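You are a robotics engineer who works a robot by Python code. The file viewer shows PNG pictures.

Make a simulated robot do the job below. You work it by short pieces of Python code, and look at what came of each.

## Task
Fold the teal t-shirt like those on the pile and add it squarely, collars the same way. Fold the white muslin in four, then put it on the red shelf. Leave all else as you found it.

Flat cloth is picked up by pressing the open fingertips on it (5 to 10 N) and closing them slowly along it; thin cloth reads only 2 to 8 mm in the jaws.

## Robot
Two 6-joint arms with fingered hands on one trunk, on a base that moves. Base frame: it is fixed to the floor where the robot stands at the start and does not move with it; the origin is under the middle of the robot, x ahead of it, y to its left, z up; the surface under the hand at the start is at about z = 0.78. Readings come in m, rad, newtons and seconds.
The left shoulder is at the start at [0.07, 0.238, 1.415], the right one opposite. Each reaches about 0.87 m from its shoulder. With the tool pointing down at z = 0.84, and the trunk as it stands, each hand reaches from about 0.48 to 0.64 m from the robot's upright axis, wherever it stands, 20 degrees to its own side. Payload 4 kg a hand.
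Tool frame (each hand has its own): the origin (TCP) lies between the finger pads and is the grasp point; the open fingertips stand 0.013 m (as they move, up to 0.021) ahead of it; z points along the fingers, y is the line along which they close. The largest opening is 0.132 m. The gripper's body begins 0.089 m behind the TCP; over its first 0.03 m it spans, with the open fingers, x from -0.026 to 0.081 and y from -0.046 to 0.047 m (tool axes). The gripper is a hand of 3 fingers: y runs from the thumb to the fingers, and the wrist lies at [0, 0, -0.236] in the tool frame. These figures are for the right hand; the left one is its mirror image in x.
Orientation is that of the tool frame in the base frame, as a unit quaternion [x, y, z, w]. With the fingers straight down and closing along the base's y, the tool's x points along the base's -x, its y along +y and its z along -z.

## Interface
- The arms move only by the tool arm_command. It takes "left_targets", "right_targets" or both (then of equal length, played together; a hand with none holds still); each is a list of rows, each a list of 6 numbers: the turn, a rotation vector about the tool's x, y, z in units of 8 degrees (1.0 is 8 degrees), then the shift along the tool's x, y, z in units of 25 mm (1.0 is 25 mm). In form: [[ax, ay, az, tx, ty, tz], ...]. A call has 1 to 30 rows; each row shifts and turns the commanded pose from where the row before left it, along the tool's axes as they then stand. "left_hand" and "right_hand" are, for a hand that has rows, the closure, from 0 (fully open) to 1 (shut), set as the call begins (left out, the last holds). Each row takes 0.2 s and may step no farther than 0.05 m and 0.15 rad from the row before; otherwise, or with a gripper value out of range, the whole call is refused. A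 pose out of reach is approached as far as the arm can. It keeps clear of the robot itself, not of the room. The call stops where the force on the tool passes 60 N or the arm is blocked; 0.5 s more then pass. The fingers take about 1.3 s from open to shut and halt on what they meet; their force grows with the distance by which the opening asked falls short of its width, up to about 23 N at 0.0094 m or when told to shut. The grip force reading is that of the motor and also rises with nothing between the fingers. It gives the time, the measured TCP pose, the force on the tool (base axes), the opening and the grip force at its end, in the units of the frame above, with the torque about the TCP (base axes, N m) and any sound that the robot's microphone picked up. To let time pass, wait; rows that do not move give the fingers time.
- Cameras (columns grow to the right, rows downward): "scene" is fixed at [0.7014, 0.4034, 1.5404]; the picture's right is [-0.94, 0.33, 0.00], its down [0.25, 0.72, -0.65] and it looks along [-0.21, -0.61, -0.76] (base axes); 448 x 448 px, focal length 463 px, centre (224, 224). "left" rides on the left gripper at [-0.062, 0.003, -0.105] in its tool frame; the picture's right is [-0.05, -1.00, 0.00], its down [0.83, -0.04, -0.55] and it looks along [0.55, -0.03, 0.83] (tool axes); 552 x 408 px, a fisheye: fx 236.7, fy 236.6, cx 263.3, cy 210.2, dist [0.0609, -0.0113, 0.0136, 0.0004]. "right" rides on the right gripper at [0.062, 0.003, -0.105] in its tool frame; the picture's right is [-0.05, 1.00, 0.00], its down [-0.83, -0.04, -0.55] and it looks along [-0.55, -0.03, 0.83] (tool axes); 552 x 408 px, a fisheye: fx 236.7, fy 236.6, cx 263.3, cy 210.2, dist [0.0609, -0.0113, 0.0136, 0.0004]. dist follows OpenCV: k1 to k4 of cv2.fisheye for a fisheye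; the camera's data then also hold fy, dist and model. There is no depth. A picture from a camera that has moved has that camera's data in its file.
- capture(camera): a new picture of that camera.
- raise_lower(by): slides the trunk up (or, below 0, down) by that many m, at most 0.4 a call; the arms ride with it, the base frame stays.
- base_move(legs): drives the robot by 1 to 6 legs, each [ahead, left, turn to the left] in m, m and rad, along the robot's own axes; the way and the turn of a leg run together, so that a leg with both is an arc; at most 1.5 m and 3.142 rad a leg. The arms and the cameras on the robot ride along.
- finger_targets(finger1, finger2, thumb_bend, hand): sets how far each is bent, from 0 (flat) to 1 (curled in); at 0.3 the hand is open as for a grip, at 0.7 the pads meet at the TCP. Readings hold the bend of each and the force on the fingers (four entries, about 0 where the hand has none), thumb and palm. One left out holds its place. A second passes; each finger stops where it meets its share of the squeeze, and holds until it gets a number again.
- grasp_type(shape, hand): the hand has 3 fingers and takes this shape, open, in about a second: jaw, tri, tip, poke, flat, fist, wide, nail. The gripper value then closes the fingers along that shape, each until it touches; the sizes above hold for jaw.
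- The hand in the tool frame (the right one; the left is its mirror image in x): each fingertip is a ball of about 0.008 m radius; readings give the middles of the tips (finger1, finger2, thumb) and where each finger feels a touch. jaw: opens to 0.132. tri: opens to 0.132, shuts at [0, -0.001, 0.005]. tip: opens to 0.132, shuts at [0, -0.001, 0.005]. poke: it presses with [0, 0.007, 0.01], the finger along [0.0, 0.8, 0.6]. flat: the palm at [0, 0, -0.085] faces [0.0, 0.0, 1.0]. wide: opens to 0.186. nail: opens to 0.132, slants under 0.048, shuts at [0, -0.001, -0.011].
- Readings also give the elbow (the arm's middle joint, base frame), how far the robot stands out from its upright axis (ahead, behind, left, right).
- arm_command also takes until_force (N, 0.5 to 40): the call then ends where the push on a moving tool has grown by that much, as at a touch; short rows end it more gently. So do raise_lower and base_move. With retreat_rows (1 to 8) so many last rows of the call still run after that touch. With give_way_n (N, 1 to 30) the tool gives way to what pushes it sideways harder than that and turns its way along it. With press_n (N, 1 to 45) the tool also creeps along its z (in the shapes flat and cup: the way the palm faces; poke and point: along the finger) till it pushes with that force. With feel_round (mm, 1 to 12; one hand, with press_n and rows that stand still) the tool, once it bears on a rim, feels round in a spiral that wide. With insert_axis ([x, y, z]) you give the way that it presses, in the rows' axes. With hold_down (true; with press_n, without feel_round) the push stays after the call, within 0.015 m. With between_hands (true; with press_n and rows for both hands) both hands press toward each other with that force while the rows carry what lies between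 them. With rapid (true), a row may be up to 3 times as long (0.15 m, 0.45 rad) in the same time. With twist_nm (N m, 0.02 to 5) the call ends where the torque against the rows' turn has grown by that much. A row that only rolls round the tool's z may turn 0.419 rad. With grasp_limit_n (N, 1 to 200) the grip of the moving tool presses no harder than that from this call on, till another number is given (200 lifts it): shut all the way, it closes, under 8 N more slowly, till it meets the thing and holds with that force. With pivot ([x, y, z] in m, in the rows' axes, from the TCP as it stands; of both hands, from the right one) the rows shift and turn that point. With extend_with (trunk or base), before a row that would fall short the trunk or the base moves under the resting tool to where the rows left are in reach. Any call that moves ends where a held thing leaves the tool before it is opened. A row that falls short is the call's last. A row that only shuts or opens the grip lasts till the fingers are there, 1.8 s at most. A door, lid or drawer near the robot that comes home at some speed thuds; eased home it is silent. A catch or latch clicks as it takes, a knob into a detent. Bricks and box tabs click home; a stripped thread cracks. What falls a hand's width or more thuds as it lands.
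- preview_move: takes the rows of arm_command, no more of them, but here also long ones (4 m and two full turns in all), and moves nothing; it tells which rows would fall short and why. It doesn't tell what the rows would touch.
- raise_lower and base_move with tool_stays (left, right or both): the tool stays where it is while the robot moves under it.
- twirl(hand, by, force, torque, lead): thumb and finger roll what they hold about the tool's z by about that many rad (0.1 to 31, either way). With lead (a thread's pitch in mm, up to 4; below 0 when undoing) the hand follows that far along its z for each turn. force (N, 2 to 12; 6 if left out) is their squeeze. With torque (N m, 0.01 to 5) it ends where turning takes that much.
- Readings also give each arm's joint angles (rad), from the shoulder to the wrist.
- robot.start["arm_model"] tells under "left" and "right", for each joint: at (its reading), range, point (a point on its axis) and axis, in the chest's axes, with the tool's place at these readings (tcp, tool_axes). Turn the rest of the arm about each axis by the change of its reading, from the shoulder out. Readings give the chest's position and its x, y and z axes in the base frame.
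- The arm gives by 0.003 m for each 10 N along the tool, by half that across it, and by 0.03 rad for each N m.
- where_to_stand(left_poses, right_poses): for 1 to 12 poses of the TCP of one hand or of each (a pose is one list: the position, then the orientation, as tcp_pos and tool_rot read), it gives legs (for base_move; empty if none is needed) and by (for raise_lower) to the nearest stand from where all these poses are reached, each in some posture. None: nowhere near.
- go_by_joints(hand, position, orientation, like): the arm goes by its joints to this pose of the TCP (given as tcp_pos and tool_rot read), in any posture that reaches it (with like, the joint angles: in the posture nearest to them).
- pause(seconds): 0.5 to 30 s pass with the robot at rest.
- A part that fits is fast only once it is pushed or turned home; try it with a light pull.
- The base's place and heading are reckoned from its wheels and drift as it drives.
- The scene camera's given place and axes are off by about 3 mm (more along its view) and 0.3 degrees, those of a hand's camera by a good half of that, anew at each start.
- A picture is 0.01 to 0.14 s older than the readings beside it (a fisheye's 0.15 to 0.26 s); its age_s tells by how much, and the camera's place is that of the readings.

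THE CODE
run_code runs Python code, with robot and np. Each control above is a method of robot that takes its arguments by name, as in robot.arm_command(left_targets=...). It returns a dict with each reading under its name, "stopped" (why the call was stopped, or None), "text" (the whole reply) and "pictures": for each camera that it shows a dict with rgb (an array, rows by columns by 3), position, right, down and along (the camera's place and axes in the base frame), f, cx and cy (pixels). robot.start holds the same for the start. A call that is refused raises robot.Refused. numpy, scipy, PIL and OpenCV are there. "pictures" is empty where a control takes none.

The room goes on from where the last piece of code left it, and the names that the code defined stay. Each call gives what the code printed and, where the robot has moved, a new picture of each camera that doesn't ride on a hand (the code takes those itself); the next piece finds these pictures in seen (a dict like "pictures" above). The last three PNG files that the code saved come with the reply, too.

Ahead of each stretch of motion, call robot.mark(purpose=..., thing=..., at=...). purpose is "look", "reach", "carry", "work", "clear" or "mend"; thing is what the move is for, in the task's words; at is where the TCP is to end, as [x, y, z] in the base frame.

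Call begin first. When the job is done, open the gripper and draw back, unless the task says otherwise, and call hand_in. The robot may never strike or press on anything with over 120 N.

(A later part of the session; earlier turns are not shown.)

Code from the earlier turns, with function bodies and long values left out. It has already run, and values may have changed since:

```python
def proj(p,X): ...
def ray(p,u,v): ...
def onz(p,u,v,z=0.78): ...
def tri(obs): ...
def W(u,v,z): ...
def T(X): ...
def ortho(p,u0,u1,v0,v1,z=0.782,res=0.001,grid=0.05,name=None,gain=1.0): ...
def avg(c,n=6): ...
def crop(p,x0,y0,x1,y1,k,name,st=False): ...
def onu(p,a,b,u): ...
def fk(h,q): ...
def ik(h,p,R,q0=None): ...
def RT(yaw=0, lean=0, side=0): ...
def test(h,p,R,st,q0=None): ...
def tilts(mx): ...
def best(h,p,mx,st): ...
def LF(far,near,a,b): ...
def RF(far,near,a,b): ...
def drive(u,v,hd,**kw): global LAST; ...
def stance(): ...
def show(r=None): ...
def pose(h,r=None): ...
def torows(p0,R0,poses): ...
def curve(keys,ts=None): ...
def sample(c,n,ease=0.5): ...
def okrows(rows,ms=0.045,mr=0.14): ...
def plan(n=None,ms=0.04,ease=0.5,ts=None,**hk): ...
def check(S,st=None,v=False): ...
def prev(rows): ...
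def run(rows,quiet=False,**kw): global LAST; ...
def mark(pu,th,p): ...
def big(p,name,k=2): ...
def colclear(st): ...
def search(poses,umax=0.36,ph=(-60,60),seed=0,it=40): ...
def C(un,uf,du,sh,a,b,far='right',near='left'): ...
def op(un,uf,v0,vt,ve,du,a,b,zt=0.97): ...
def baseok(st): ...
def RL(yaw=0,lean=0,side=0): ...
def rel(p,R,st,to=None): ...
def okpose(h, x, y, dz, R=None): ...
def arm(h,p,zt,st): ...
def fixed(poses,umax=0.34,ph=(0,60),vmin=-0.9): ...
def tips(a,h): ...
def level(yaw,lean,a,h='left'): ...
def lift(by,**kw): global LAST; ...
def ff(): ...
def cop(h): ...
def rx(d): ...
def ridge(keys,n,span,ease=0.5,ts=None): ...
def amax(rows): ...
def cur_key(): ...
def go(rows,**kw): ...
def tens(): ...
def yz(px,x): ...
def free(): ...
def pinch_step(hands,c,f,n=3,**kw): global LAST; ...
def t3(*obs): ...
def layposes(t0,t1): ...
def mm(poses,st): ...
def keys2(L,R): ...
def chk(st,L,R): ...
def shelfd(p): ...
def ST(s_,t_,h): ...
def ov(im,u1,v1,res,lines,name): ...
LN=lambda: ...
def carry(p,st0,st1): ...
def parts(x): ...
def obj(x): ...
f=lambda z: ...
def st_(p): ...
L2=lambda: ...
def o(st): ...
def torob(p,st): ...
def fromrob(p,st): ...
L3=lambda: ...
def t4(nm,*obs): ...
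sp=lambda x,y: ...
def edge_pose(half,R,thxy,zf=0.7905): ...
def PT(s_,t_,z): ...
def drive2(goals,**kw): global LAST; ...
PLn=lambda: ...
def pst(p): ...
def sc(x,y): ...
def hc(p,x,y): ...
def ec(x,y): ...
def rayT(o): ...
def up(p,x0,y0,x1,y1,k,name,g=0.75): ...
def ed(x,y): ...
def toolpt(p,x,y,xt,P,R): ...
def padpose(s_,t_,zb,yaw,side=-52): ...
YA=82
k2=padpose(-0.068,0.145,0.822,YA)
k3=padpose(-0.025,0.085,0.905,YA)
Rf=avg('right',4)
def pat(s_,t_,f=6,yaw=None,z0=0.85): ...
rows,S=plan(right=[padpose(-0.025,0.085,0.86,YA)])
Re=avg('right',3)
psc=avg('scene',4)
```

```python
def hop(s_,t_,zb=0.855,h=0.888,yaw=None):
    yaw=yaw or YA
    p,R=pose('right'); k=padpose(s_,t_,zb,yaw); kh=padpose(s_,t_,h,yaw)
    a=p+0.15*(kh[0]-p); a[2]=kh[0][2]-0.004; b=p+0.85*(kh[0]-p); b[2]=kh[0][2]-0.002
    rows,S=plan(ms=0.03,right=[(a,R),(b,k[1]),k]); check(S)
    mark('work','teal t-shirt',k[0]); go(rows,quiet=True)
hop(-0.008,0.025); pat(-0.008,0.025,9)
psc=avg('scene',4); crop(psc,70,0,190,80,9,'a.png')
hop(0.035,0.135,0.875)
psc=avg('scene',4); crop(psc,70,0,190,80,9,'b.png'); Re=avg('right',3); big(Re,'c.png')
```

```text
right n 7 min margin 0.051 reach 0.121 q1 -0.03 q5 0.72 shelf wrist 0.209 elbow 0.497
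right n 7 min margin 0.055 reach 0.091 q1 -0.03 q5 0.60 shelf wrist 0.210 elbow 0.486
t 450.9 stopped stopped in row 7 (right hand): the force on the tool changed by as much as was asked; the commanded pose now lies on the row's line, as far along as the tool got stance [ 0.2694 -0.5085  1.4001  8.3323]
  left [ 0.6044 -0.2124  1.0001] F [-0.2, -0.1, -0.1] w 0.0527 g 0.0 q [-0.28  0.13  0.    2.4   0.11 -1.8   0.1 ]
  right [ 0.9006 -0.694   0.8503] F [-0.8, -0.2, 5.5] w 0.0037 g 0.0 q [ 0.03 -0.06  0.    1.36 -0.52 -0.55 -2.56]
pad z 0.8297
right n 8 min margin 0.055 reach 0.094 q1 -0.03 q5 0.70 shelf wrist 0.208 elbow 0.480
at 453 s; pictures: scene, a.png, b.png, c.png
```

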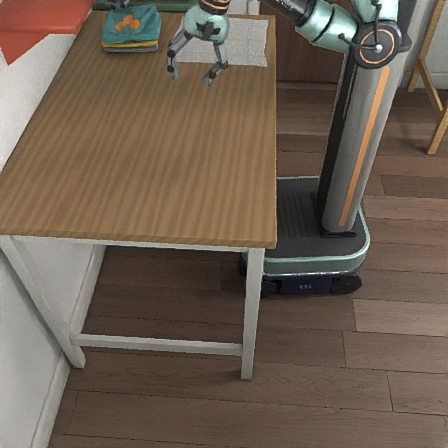

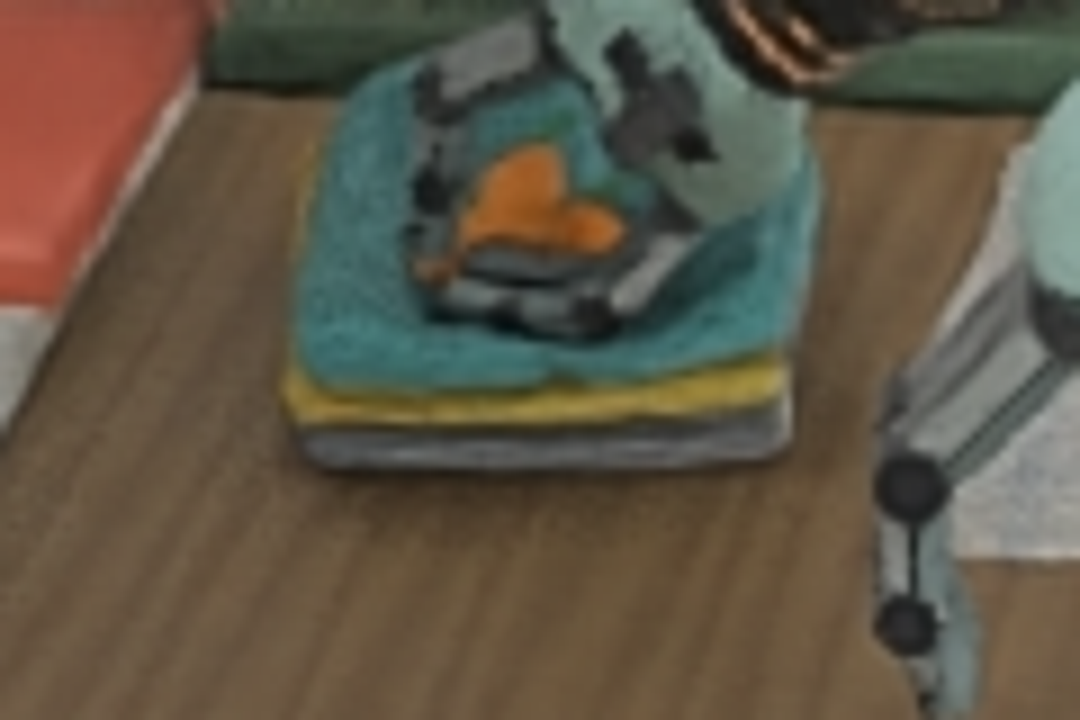

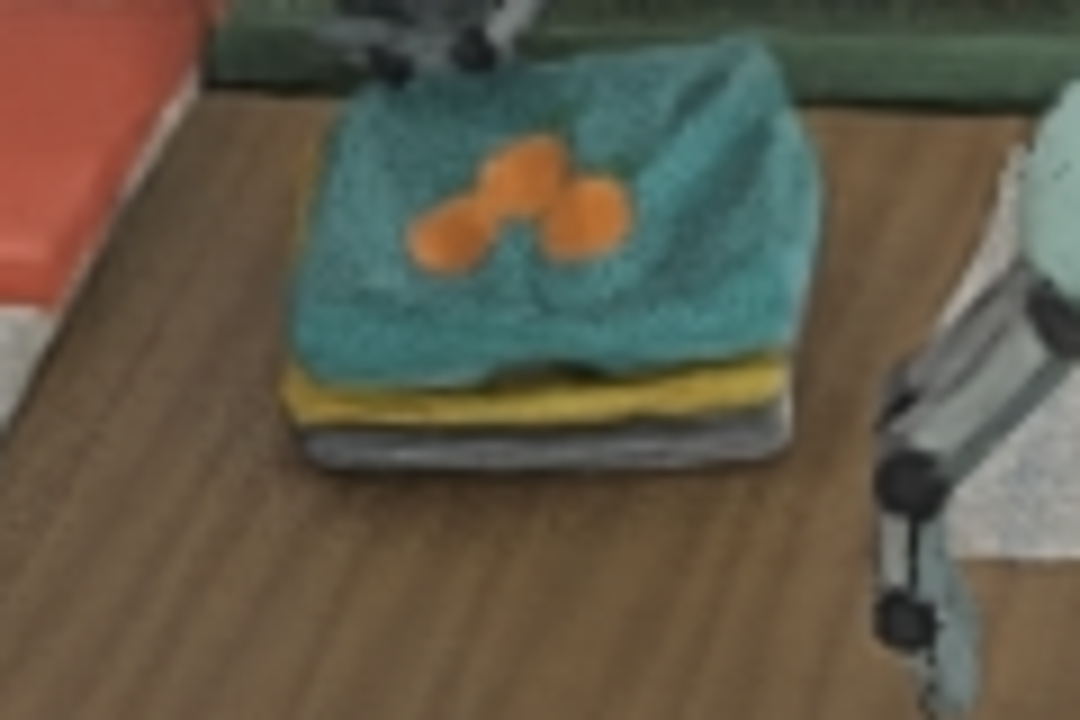

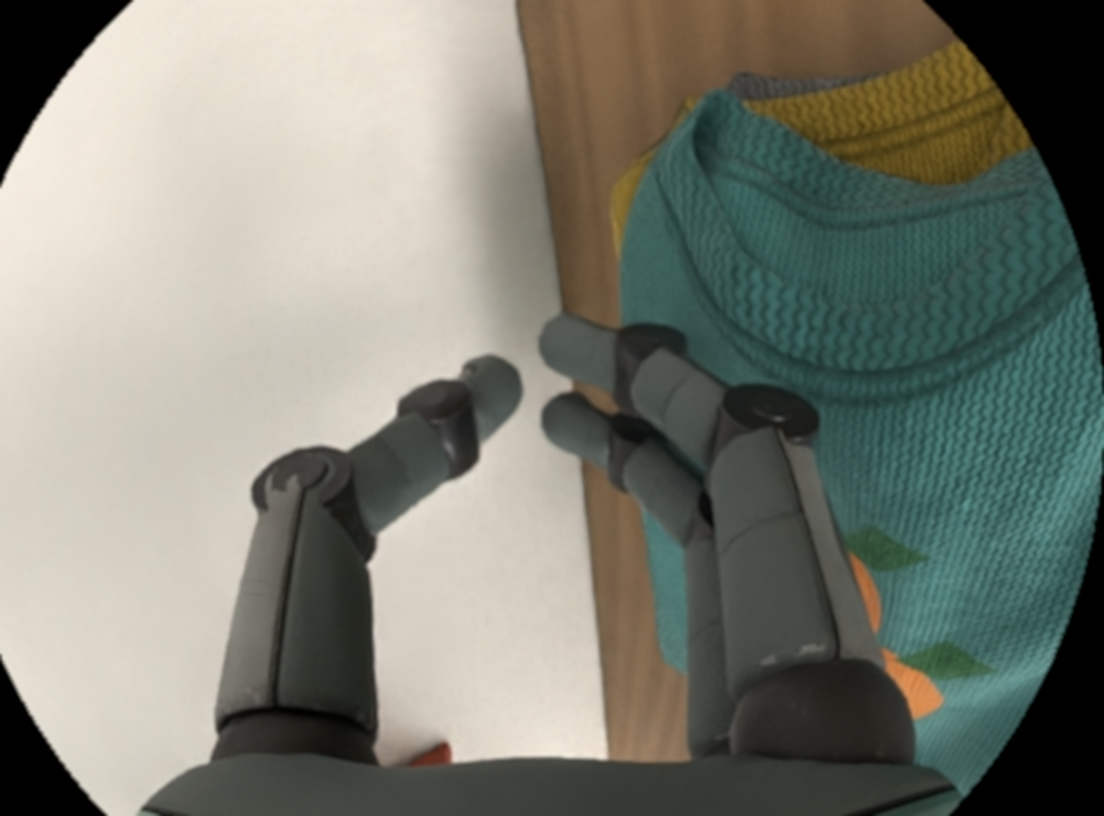

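```python
def pat(s_,t_,f=6,yaw=None,zl=0.812):
    yaw=yaw or YA
    k=padpose(s_,t_,zl,yaw)
    mark('work','teal t-shirt',k[0])
    n=max(3,int((pose('right')[0][2]-k[0][2])/0.006))
    rows,S=plan(n=n,ease=0,right=[k]); check(S)
    go(rows,until_force=f); print('pad z',pose('right')[0][2]-0.0206)
pat(0.035,0.137,9)
psc=avg('scene',4); crop(psc,70,0,190,80,9,'a.png')
hop(-0.06,0.15,0.885,0.897)
psc=avg('scene',4); crop(psc,70,0,190,80,9,'b.png'); Re=avg('right',3); big(Re,'c.png')
```

```text
right n 9 min margin 0.042 reach 0.050 q1 0.19 q5 0.58 shelf wrist 0.260 elbow 0.456
t 455.6 stopped stopped in row 8 (right hand): the force on the tool changed by as much as was asked; the commanded pose now lies on the row's line, as far along as the tool got stance [ 0.2694 -0.5085  1.4001  8.3323]
  left [ 0.6046 -0.2129  1.0002] F [0.0, -0.1, -0.3] w 0.0527 g 0.1 q [-0.28  0.13  0.    2.4   0.11 -1.8   0.1 ]
  right [ 0.9627 -0.796   0.8534] F [-1.0, -1.3, 5.1] w 0.0034 g 0.1 q [ 0.2   0.18  0.    1.14 -0.16 -0.48 -2.7 ]
pad z 0.8328000000000001
right n 7 min margin 0.071 reach 0.079 q1 0.21 q5 0.70 shelf wrist 0.260 elbow 0.474
at 458 s; pictures: scene, a.png, b.png, c.png
```

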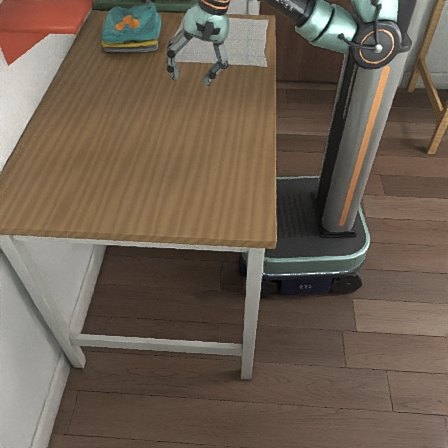

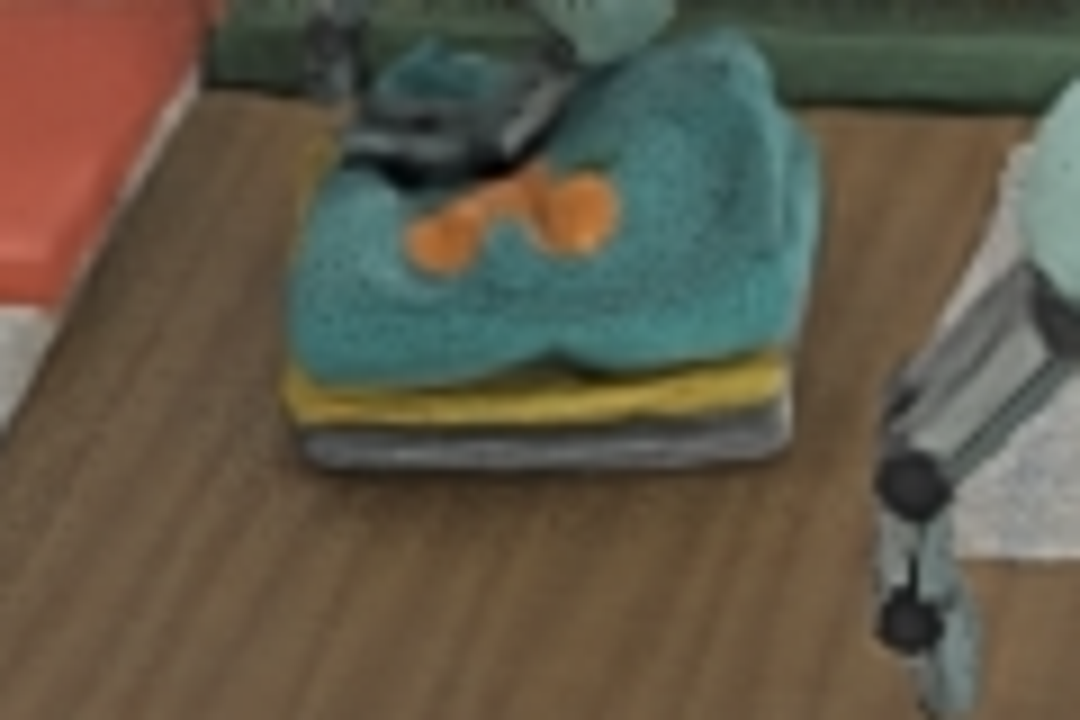

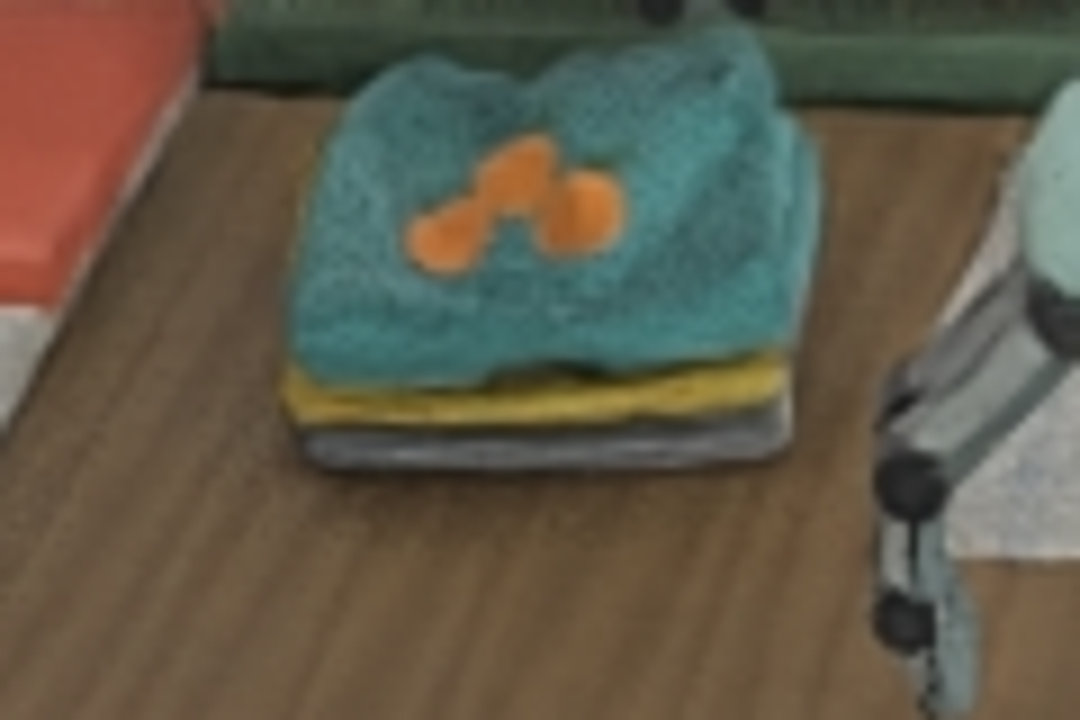

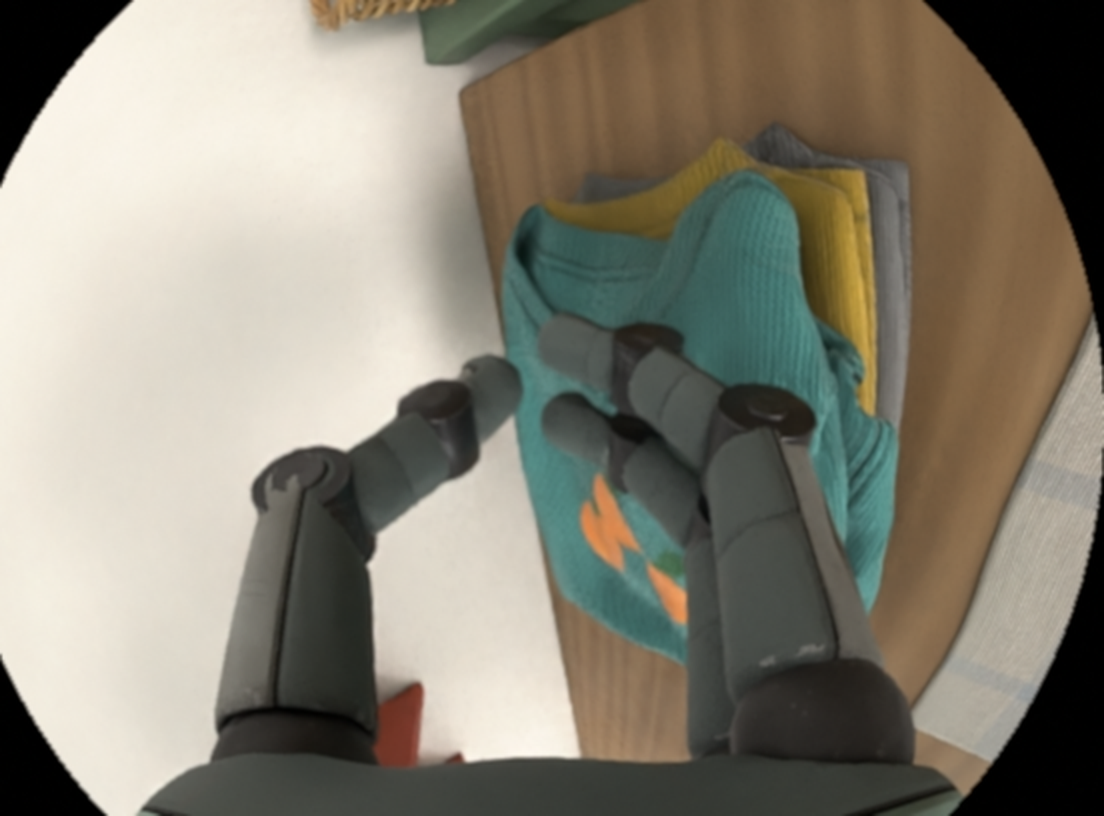

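```python
k=padpose(-0.072,0.168,0.85,YA)
mark('work','teal t-shirt',k[0])
rows,S=plan(ms=0.012,right=[padpose(-0.06,0.153,0.874,YA),k]); go(rows,quiet=True)
pat(-0.072,0.168,14,zl=0.806)
psc=avg('scene',4); crop(psc,70,0,190,80,9,'a.png'); Re=avg('right',3); big(Re,'c.png')
```

```text
right n 7 min margin 0.095 reach 0.103 q1 0.32 q5 0.51 shelf wrist 0.351 elbow 0.570
t 460.9 stopped stopped in row 6 (right hand): the force on the tool changed by as much as was asked; the commanded pose now lies on the row's line, as far along as the tool got stance [ 0.2694 -0.5085  1.4001  8.3323]
  left [ 0.6035 -0.2128  1.0004] F [0.1, 0.0, -0.3] w 0.0527 g 0.0 q [-0.28  0.13  0.    2.4   0.11 -1.8   0.1 ]
  right [ 0.863  -0.8449  0.851 ] F [-0.8, -0.7, 9.2] w 0.0034 g 0.1 q [-0.14  0.33  0.    1.48 -0.08 -0.48 -2.62]
pad z 0.8304
at 461 s; pictures: scene, a.png, c.png
```

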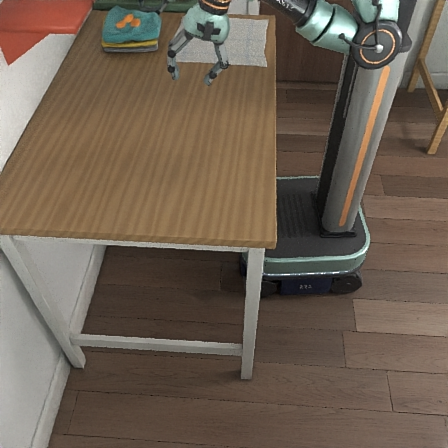

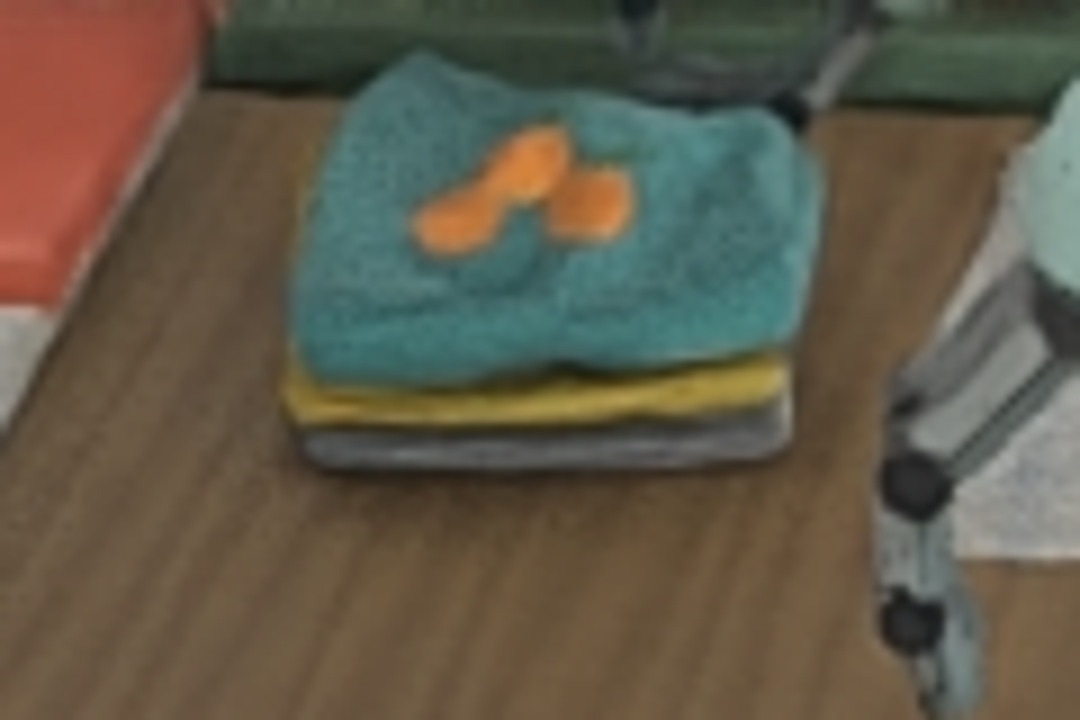

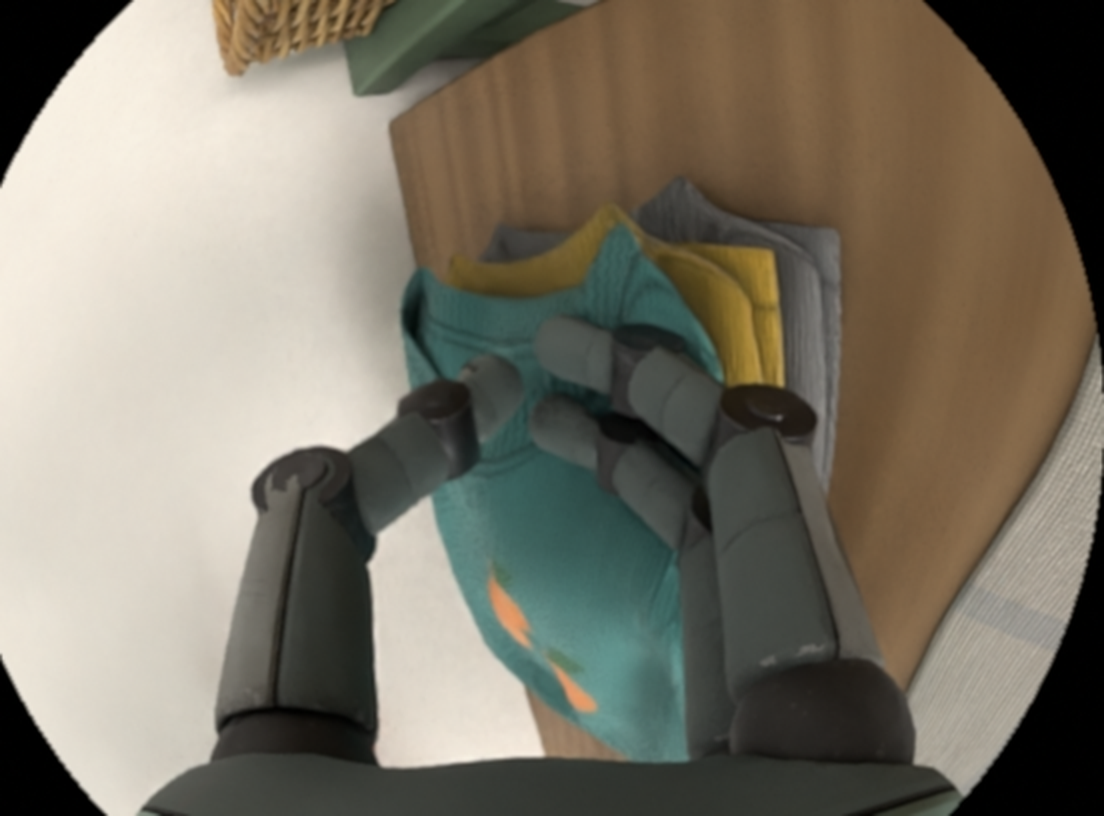

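```python
p,R=pose('right')
e=(0.72,-0.85,0.895)
rows,S=plan(right=[(p+[-0.005,0,0.055],R),((0.80,-0.85,0.935),RL(55,8,-30)),(e,RL(10,22,0))]); check(S); print(len(rows['right']))
mark('clear','teal t-shirt',e)
r=rows['right']
go({'right':r[:4]},quiet=True); Rg0=avg('right',3); go({'right':r[4:]},right_hand=0.25)
Rg=avg('right',8); big(Rg,'a.png'); up(Rg,200,160,400,300,6,'b.png'); psc=avg('scene',4); crop(psc,70,0,190,80,9,'c.png')
```

```text
right n 19 min margin 0.070 reach 0.138 q1 0.37 q5 1.37 shelf wrist 0.339 elbow 0.591
19
t 465.6 stopped None stance [ 0.2694 -0.5085  1.4001  8.3323]
  left [ 0.6047 -0.2135  1.0003] F [-0.2, 0.3, 0.0] w 0.0527 g 0.0 q [-0.28  0.13  0.    2.4   0.11 -1.8   0.1 ]
  right [ 0.72   -0.8509  0.8905] F [1.4, -0.9, -0.4] w 0.0964 g 0.0 q [-0.42  0.76  0.    1.95  0.59 -1.07 -1.31]
at 466 s; pictures: scene, a.png, b.png, c.png
```

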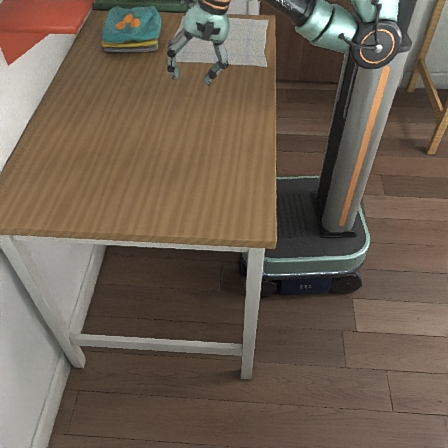

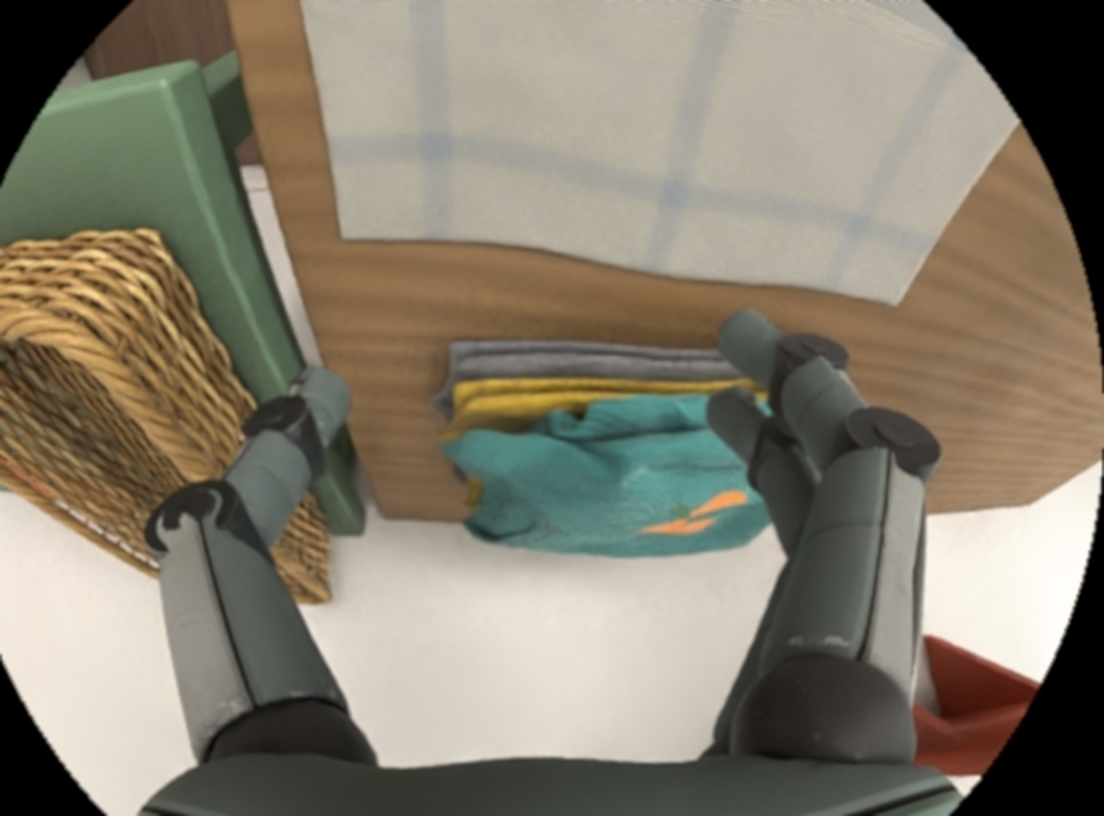

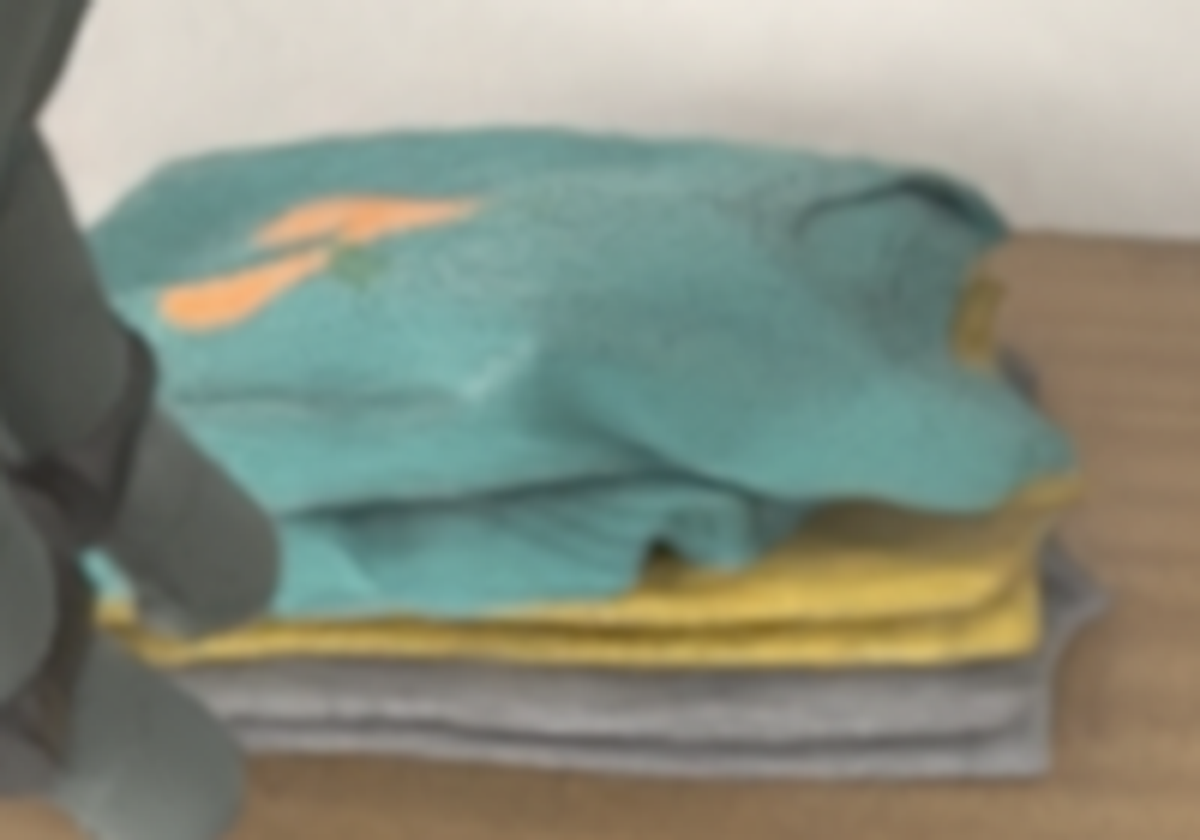

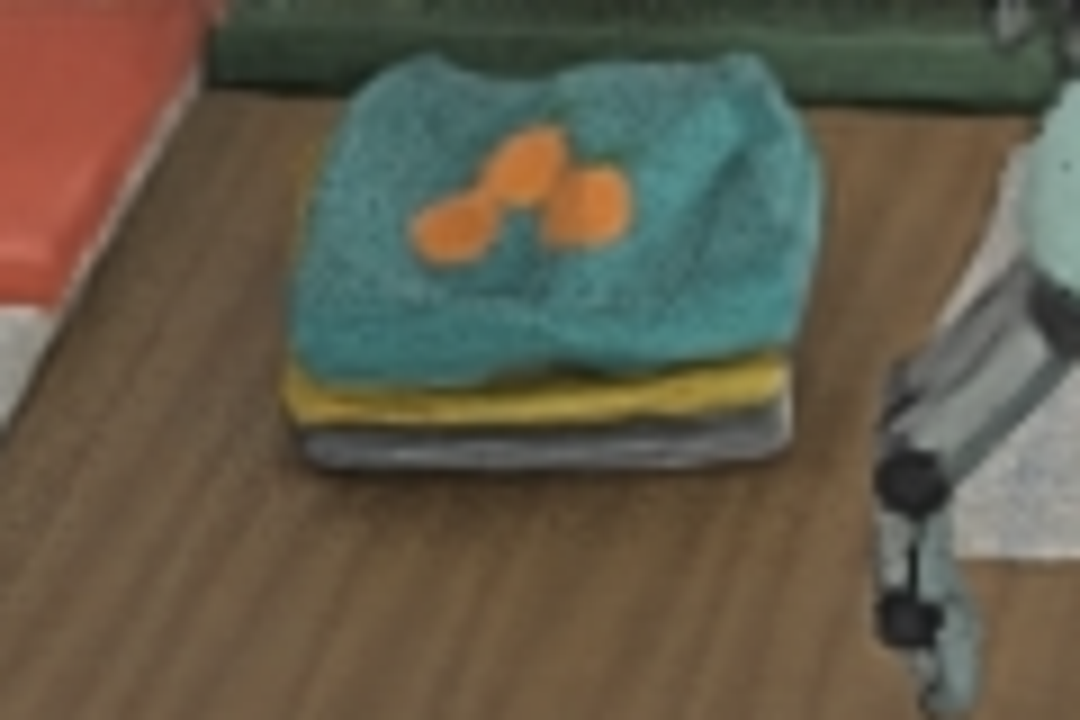

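```python
big(Rg0,'a.png')
def eg(x,y): return (Rg,200+(1200-x)/6-0.5,160+(840-y)/6-0.5)
for nm,xy in dict(ridge=(520,350),ridge2=(600,300),top=(650,180),far=(520,128),hem=(745,560),z=(640,590),sh=(980,510),neck=(1075,465)).items():
    c,d=rayT(eg(*xy)); print(nm,[pst(c+d*(u-c[0])/d[0]).tolist() for u in (0.80,0.82,0.85,0.88,0.92,0.95)])
```

```text
ridge [[-0.097, 0.118, 0.872], [-0.076, 0.114, 0.861], [-0.044, 0.108, 0.845], [-0.012, 0.102, 0.829], [0.03, 0.095, 0.808], [0.061, 0.089, 0.792]]
ridge2 [[-0.099, 0.13, 0.88], [-0.078, 0.128, 0.871], [-0.047, 0.124, 0.856], [-0.016, 0.121, 0.842], [0.026, 0.116, 0.822], [0.057, 0.112, 0.808]]
top [[-0.1, 0.139, 0.898], [-0.08, 0.137, 0.891], [-0.049, 0.135, 0.88], [-0.018, 0.133, 0.868], [0.023, 0.13, 0.853], [0.054, 0.128, 0.842]]
far [[-0.097, 0.122, 0.906], [-0.076, 0.118, 0.899], [-0.045, 0.113, 0.889], [-0.014, 0.108, 0.879], [0.028, 0.101, 0.865], [0.06, 0.096, 0.855]]
hem [[-0.102, 0.149, 0.836], [-0.082, 0.149, 0.822], [-0.051, 0.148, 0.8], [-0.021, 0.148, 0.778], [0.02, 0.147, 0.749], [0.051, 0.147, 0.727]]
z [[-0.099, 0.132, 0.829], [-0.078, 0.13, 0.814], [-0.047, 0.126, 0.79], [-0.016, 0.123, 0.767], [0.025, 0.119, 0.736], [0.056, 0.115, 0.713]]
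sh [[-0.109, 0.185, 0.848], [-0.089, 0.188, 0.835], [-0.06, 0.194, 0.815], [-0.03, 0.199, 0.795], [0.009, 0.207, 0.769], [0.039, 0.212, 0.749]]
neck [[-0.111, 0.198, 0.857], [-0.092, 0.203, 0.845], [-0.063, 0.211, 0.826], [-0.034, 0.219, 0.808], [0.005, 0.229, 0.783], [0.034, 0.237, 0.765]]
at 466 s; pictures: a.png
```

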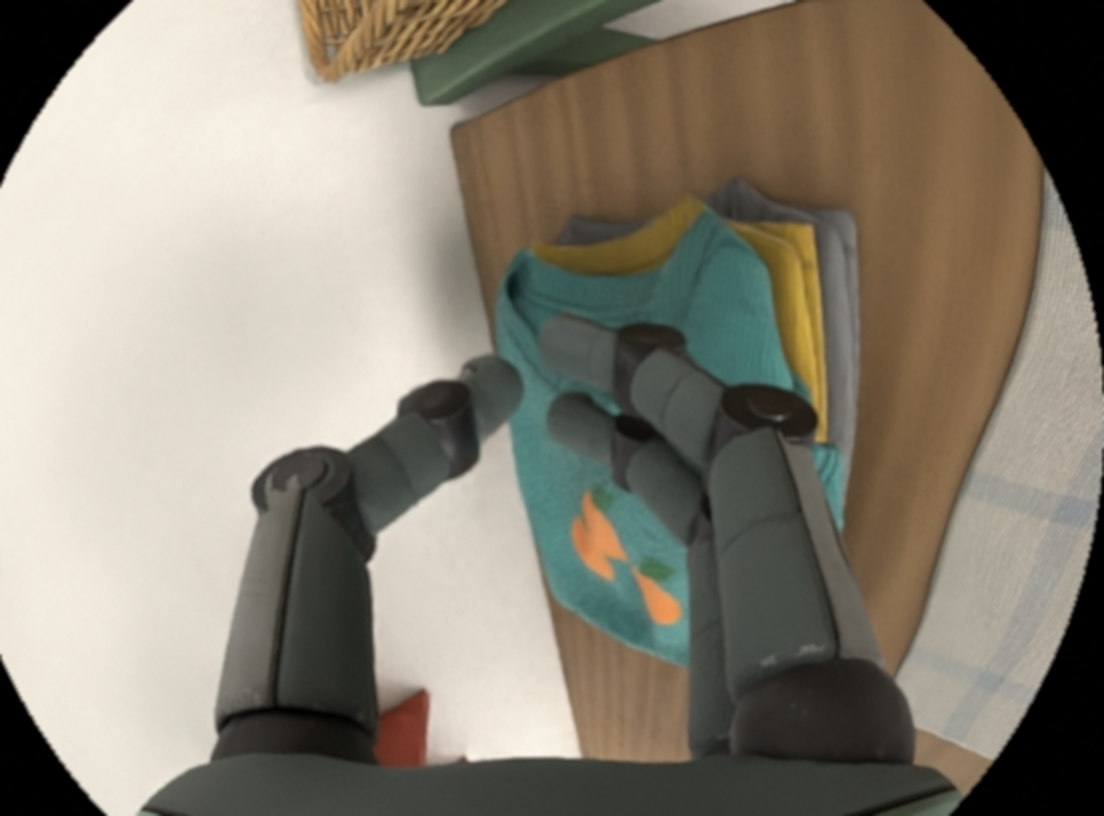

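```python
for nm,a in dict(leafA=[hc(Rg0,655,570),eg(358,265)],oA=[hc(Rg0,660,598),eg(225,295)],oBend=[hc(Rg0,588,492),eg(485,203)],neckF=[hc(Rg0,522,255),eg(1005,232)],neckN=[hc(Rg0,708,208),eg(1075,465)],yneck=[hc(Rg0,692,197),eg(1082,485)],ycorner=[hc(Rg0,813,226),eg(1038,648)],gcorner=[hc(Rg0,855,213),eg(1050,772)],z=[hc(Rg0,838,448),eg(638,592)]).items():
    X=t3(*a); print('   ',nm,pst(X))
```

```text
[ 0.8492 -0.7483  0.8629] [0.0001 0.0001]
    leafA [-0.039  0.078  0.863]
[ 0.8558 -0.7145  0.852 ] [0.0014 0.0014]
    oA [-0.027  0.046  0.852]
[ 0.9004 -0.757   0.8527] [0.0027 0.0027]
    oBend [0.009 0.096 0.853]
[ 0.9465 -0.8678  0.8327] [0.0007 0.0007]
    neckF [0.035 0.213 0.833]
[ 0.8469 -0.8831  0.8279] [0.0008 0.0008]
    neckN [-0.066  0.211  0.828]
[ 0.8618 -0.8863  0.8142] [0.001 0.001]
    yneck [-0.052  0.217  0.814]
[ 0.8169 -0.8769  0.8087] [0.0001 0.0001]
    ycorner [-0.094  0.199  0.809]
[ 0.808  -0.8806  0.7877] [0.0001 0.0001]
    gcorner [-0.104  0.201  0.788]
[ 0.7945 -0.8123  0.8333] [0.0007 0.0007]
    z [-0.105  0.132  0.833]
at 466 s; pictures: none, as the robot has not moved
```

```python
YA=72
k=padpose(-0.066,0.06,0.878,YA)
rows,S=plan(right=[((0.79,-0.80,0.925),RL(45,10,-30)),k]); check(S); print(len(rows['right']))
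mark('reach','teal t-shirt',k[0])
go(rows,right_hand=0.97); ff()
def patseq(pts,zl=0.826,zh=0.872,end=None):
    S=[]
    for i,(s_,t_) in enumerate(pts):
        for z in (0.858,0.842,0.832,zl,zl,0.84,0.862): S.append(padpose(s_,t_,z,YA))
        if i+1<len(pts):
            a,b=np.array(pts[i]),np.array(pts[i+1])
            for f in (0.3,0.85): S.append(padpose(*(a+f*(b-a)),zh+0.002,YA))
    S.append(padpose(*pts[-1],0.885,YA))
    return {'right':torows(*pose('right'),S)},{'right':S}
rows,S=patseq([(-0.066,0.06),(-0.068,0.108),(0.0,0.118)]); check(S); print(len(rows['right'])); prev(rows)
```

```text
right n 12 min margin 0.052 reach 0.169 q1 -0.01 q5 1.41 shelf wrist 0.253 elbow 0.548
12
t 468.4 stopped None stance [ 0.2694 -0.5085  1.4001  8.3323]
  left [ 0.6051 -0.2128  1.    ] F [0.0, 0.0, -0.4] w 0.0527 g 0.0 q [-0.28  0.13  0.    2.4   0.11 -1.8   0.1 ]
  right [ 0.8487 -0.7425  0.899 ] F [0.0, 0.4, 0.4] w 0.0301 g 0.0 q [-0.15 -0.04  0.    1.7  -0.55 -0.77 -2.47]
  left fingers [0.1, 0.0, 0.1, 0.0, 0.0, 0.0] tips [[-0.0124, 0.0345, 0.0043], [0.0119, 0.0344, 0.0052], [0.0007, -0.0352, 0.0038]] tipz [1.0066 1.0057 0.9855]
  right fingers [0.1, 0.0, 0.0, 0.0, 0.0, 0.1] tips [[0.0121, 0.02, 0.0051], [-0.013, 0.0203, 0.0054], [0.0009, -0.0261, 0.0033]] tipz [0.8801 0.8797 0.9175]
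right n 26 min margin 0.055 reach 0.083 q1 -0.01 q5 0.76 shelf wrist 0.238 elbow 0.482
26
every row is in reach
right fingertips at the last pose, as now bent (base frame): [[0.527, -1.092, 0.888], [0.543, -1.074, 0.888], [0.555, -1.1, 0.923]]
at 469 s; pictures: scene
```

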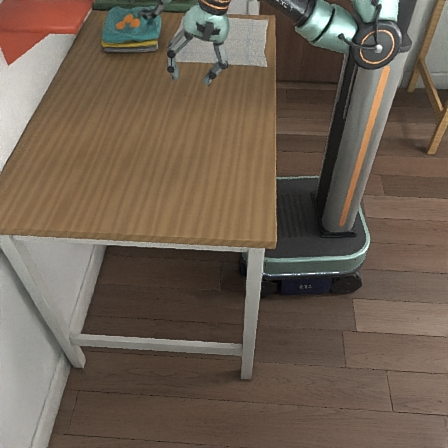

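```python
mark('work','teal t-shirt',S['right'][-1][0])
go(rows); ff()
Rh=avg('right',3); big(Rh,'a.png'); psc=avg('scene',6); crop(psc,70,0,190,80,9,'c.png')
```

```text
t 474.6 stopped None stance [ 0.2695 -0.5084  1.4     8.3323]
  left [ 0.6052 -0.213   1.    ] F [-0.2, -0.1, 0.3] w 0.0527 g 0.1 q [-0.28  0.13  0.    2.41  0.11 -1.8   0.1 ]
  right [ 0.9239 -0.7903  0.9053] F [0.1, 0.2, 0.1] w 0.0034 g 0.1 q [ 0.06  0.12  0.    1.5  -0.39 -0.77 -2.47]
  left fingers [0.1, 0.0, 0.0, 0.0, 0.0, 0.0] tips [[-0.0124, 0.0345, 0.0043], [0.0119, 0.0344, 0.0052], [0.0007, -0.0352, 0.0038]] tipz [1.0066 1.0057 0.9855]
  right fingers [0.0, 0.0, 0.0, 0.1, 0.0, 0.0] tips [[0.0118, 0.0099, 0.0051], [-0.0122, 0.0097, 0.0046], [0.0, -0.011, 0.0032]] tipz [0.8944 0.8948 0.912 ]
at 475 s; pictures: scene, a.png, c.png
```

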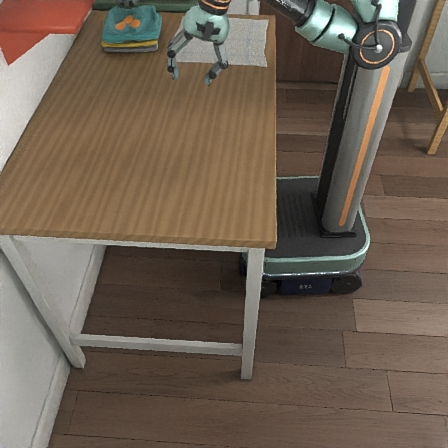

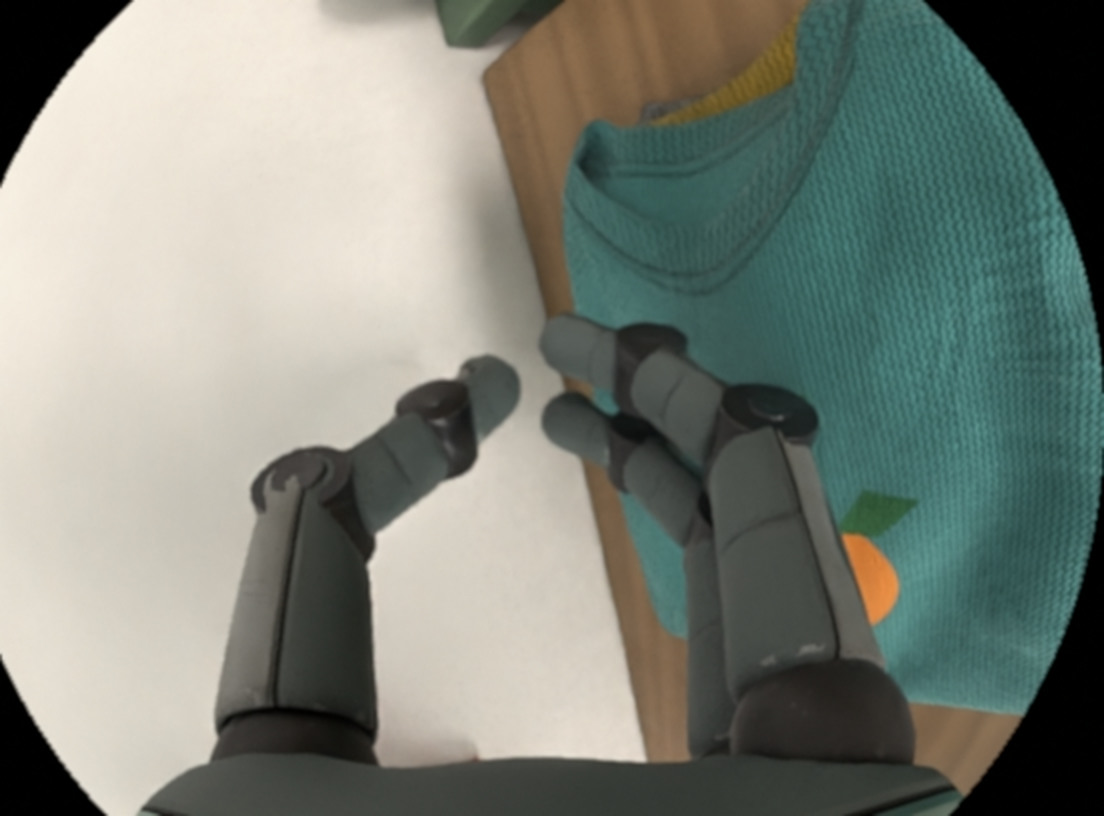

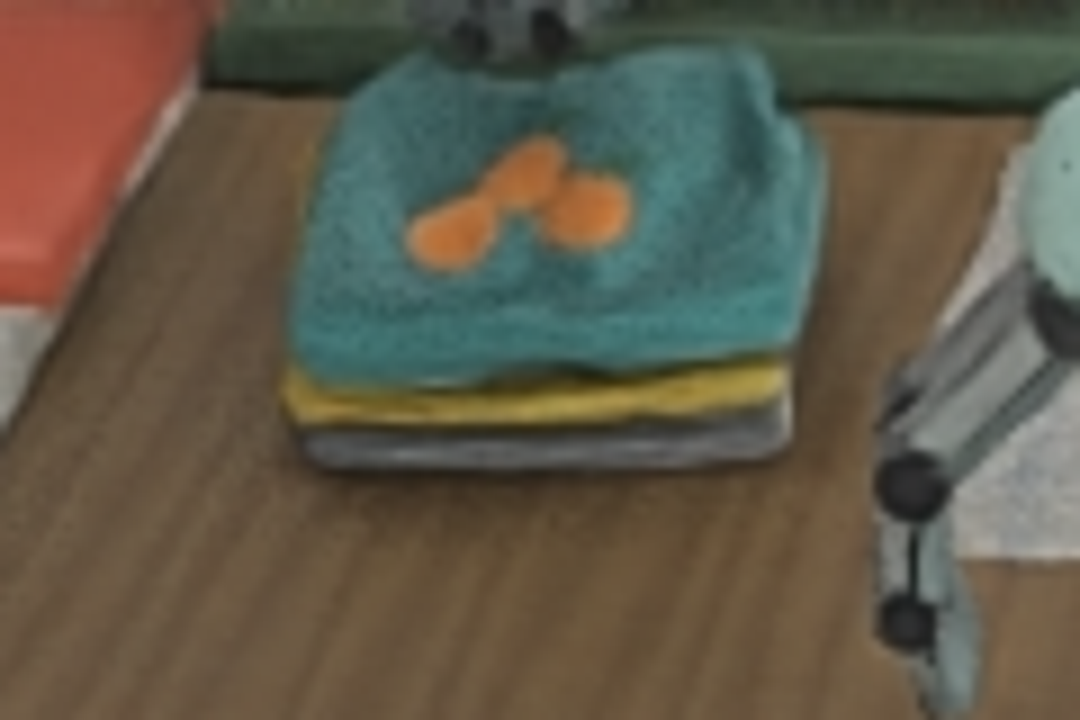

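```python
show()
a,b=np.array([0.0,0.118]),np.array([-0.068,0.145])
Sx=[padpose(*(a+f*(b-a)),z,YA) for f,z in ((0.3,0.886),(0.7,0.885),(0.95,0.876),(1,0.86),(1,0.843),(1,0.832),(1,0.825),(1,0.825),(1,0.838),(1,0.86),(1.05,0.885))]
rows={'right':torows(*pose('right'),Sx)}; check({'right':Sx})
mark('work','teal t-shirt',Sx[6][0])
go(rows)
Rh=avg('right',4); big(Rh,'a.png'); psc=avg('scene',6); crop(psc,70,0,190,80,9,'c.png')
```

```text
t 474.6 stopped None stance [ 0.2695 -0.5084  1.4     8.3323]
  left [ 0.6052 -0.213   1.    ] F [-0.2, -0.1, 0.3] w 0.0527 g 0.1 q [-0.28  0.13  0.    2.41  0.11 -1.8   0.1 ]
  right [ 0.9239 -0.7903  0.9053] F [0.1, 0.2, 0.1] w 0.0034 g 0.1 q [ 0.06  0.12  0.    1.5  -0.39 -0.77 -2.47]
right n 11 min margin 0.113 reach 0.121 q1 0.17 q5 0.77 shelf wrist 0.258 elbow 0.520
t 477.3 stopped None stance [ 0.2695 -0.5084  1.4     8.3323]
  left [ 0.6047 -0.2132  1.0002] F [-0.4, 0.0, -0.4] w 0.0527 g 0.1 q [-0.28  0.13  0.    2.4   0.11 -1.8   0.1 ]
  right [ 0.8572 -0.8303  0.9053] F [0.0, -0.1, 0.4] w 0.0034 g 0.1 q [-0.16  0.25  0.    1.71 -0.31 -0.78 -2.41]
at 477 s; pictures: scene, a.png, c.png
```

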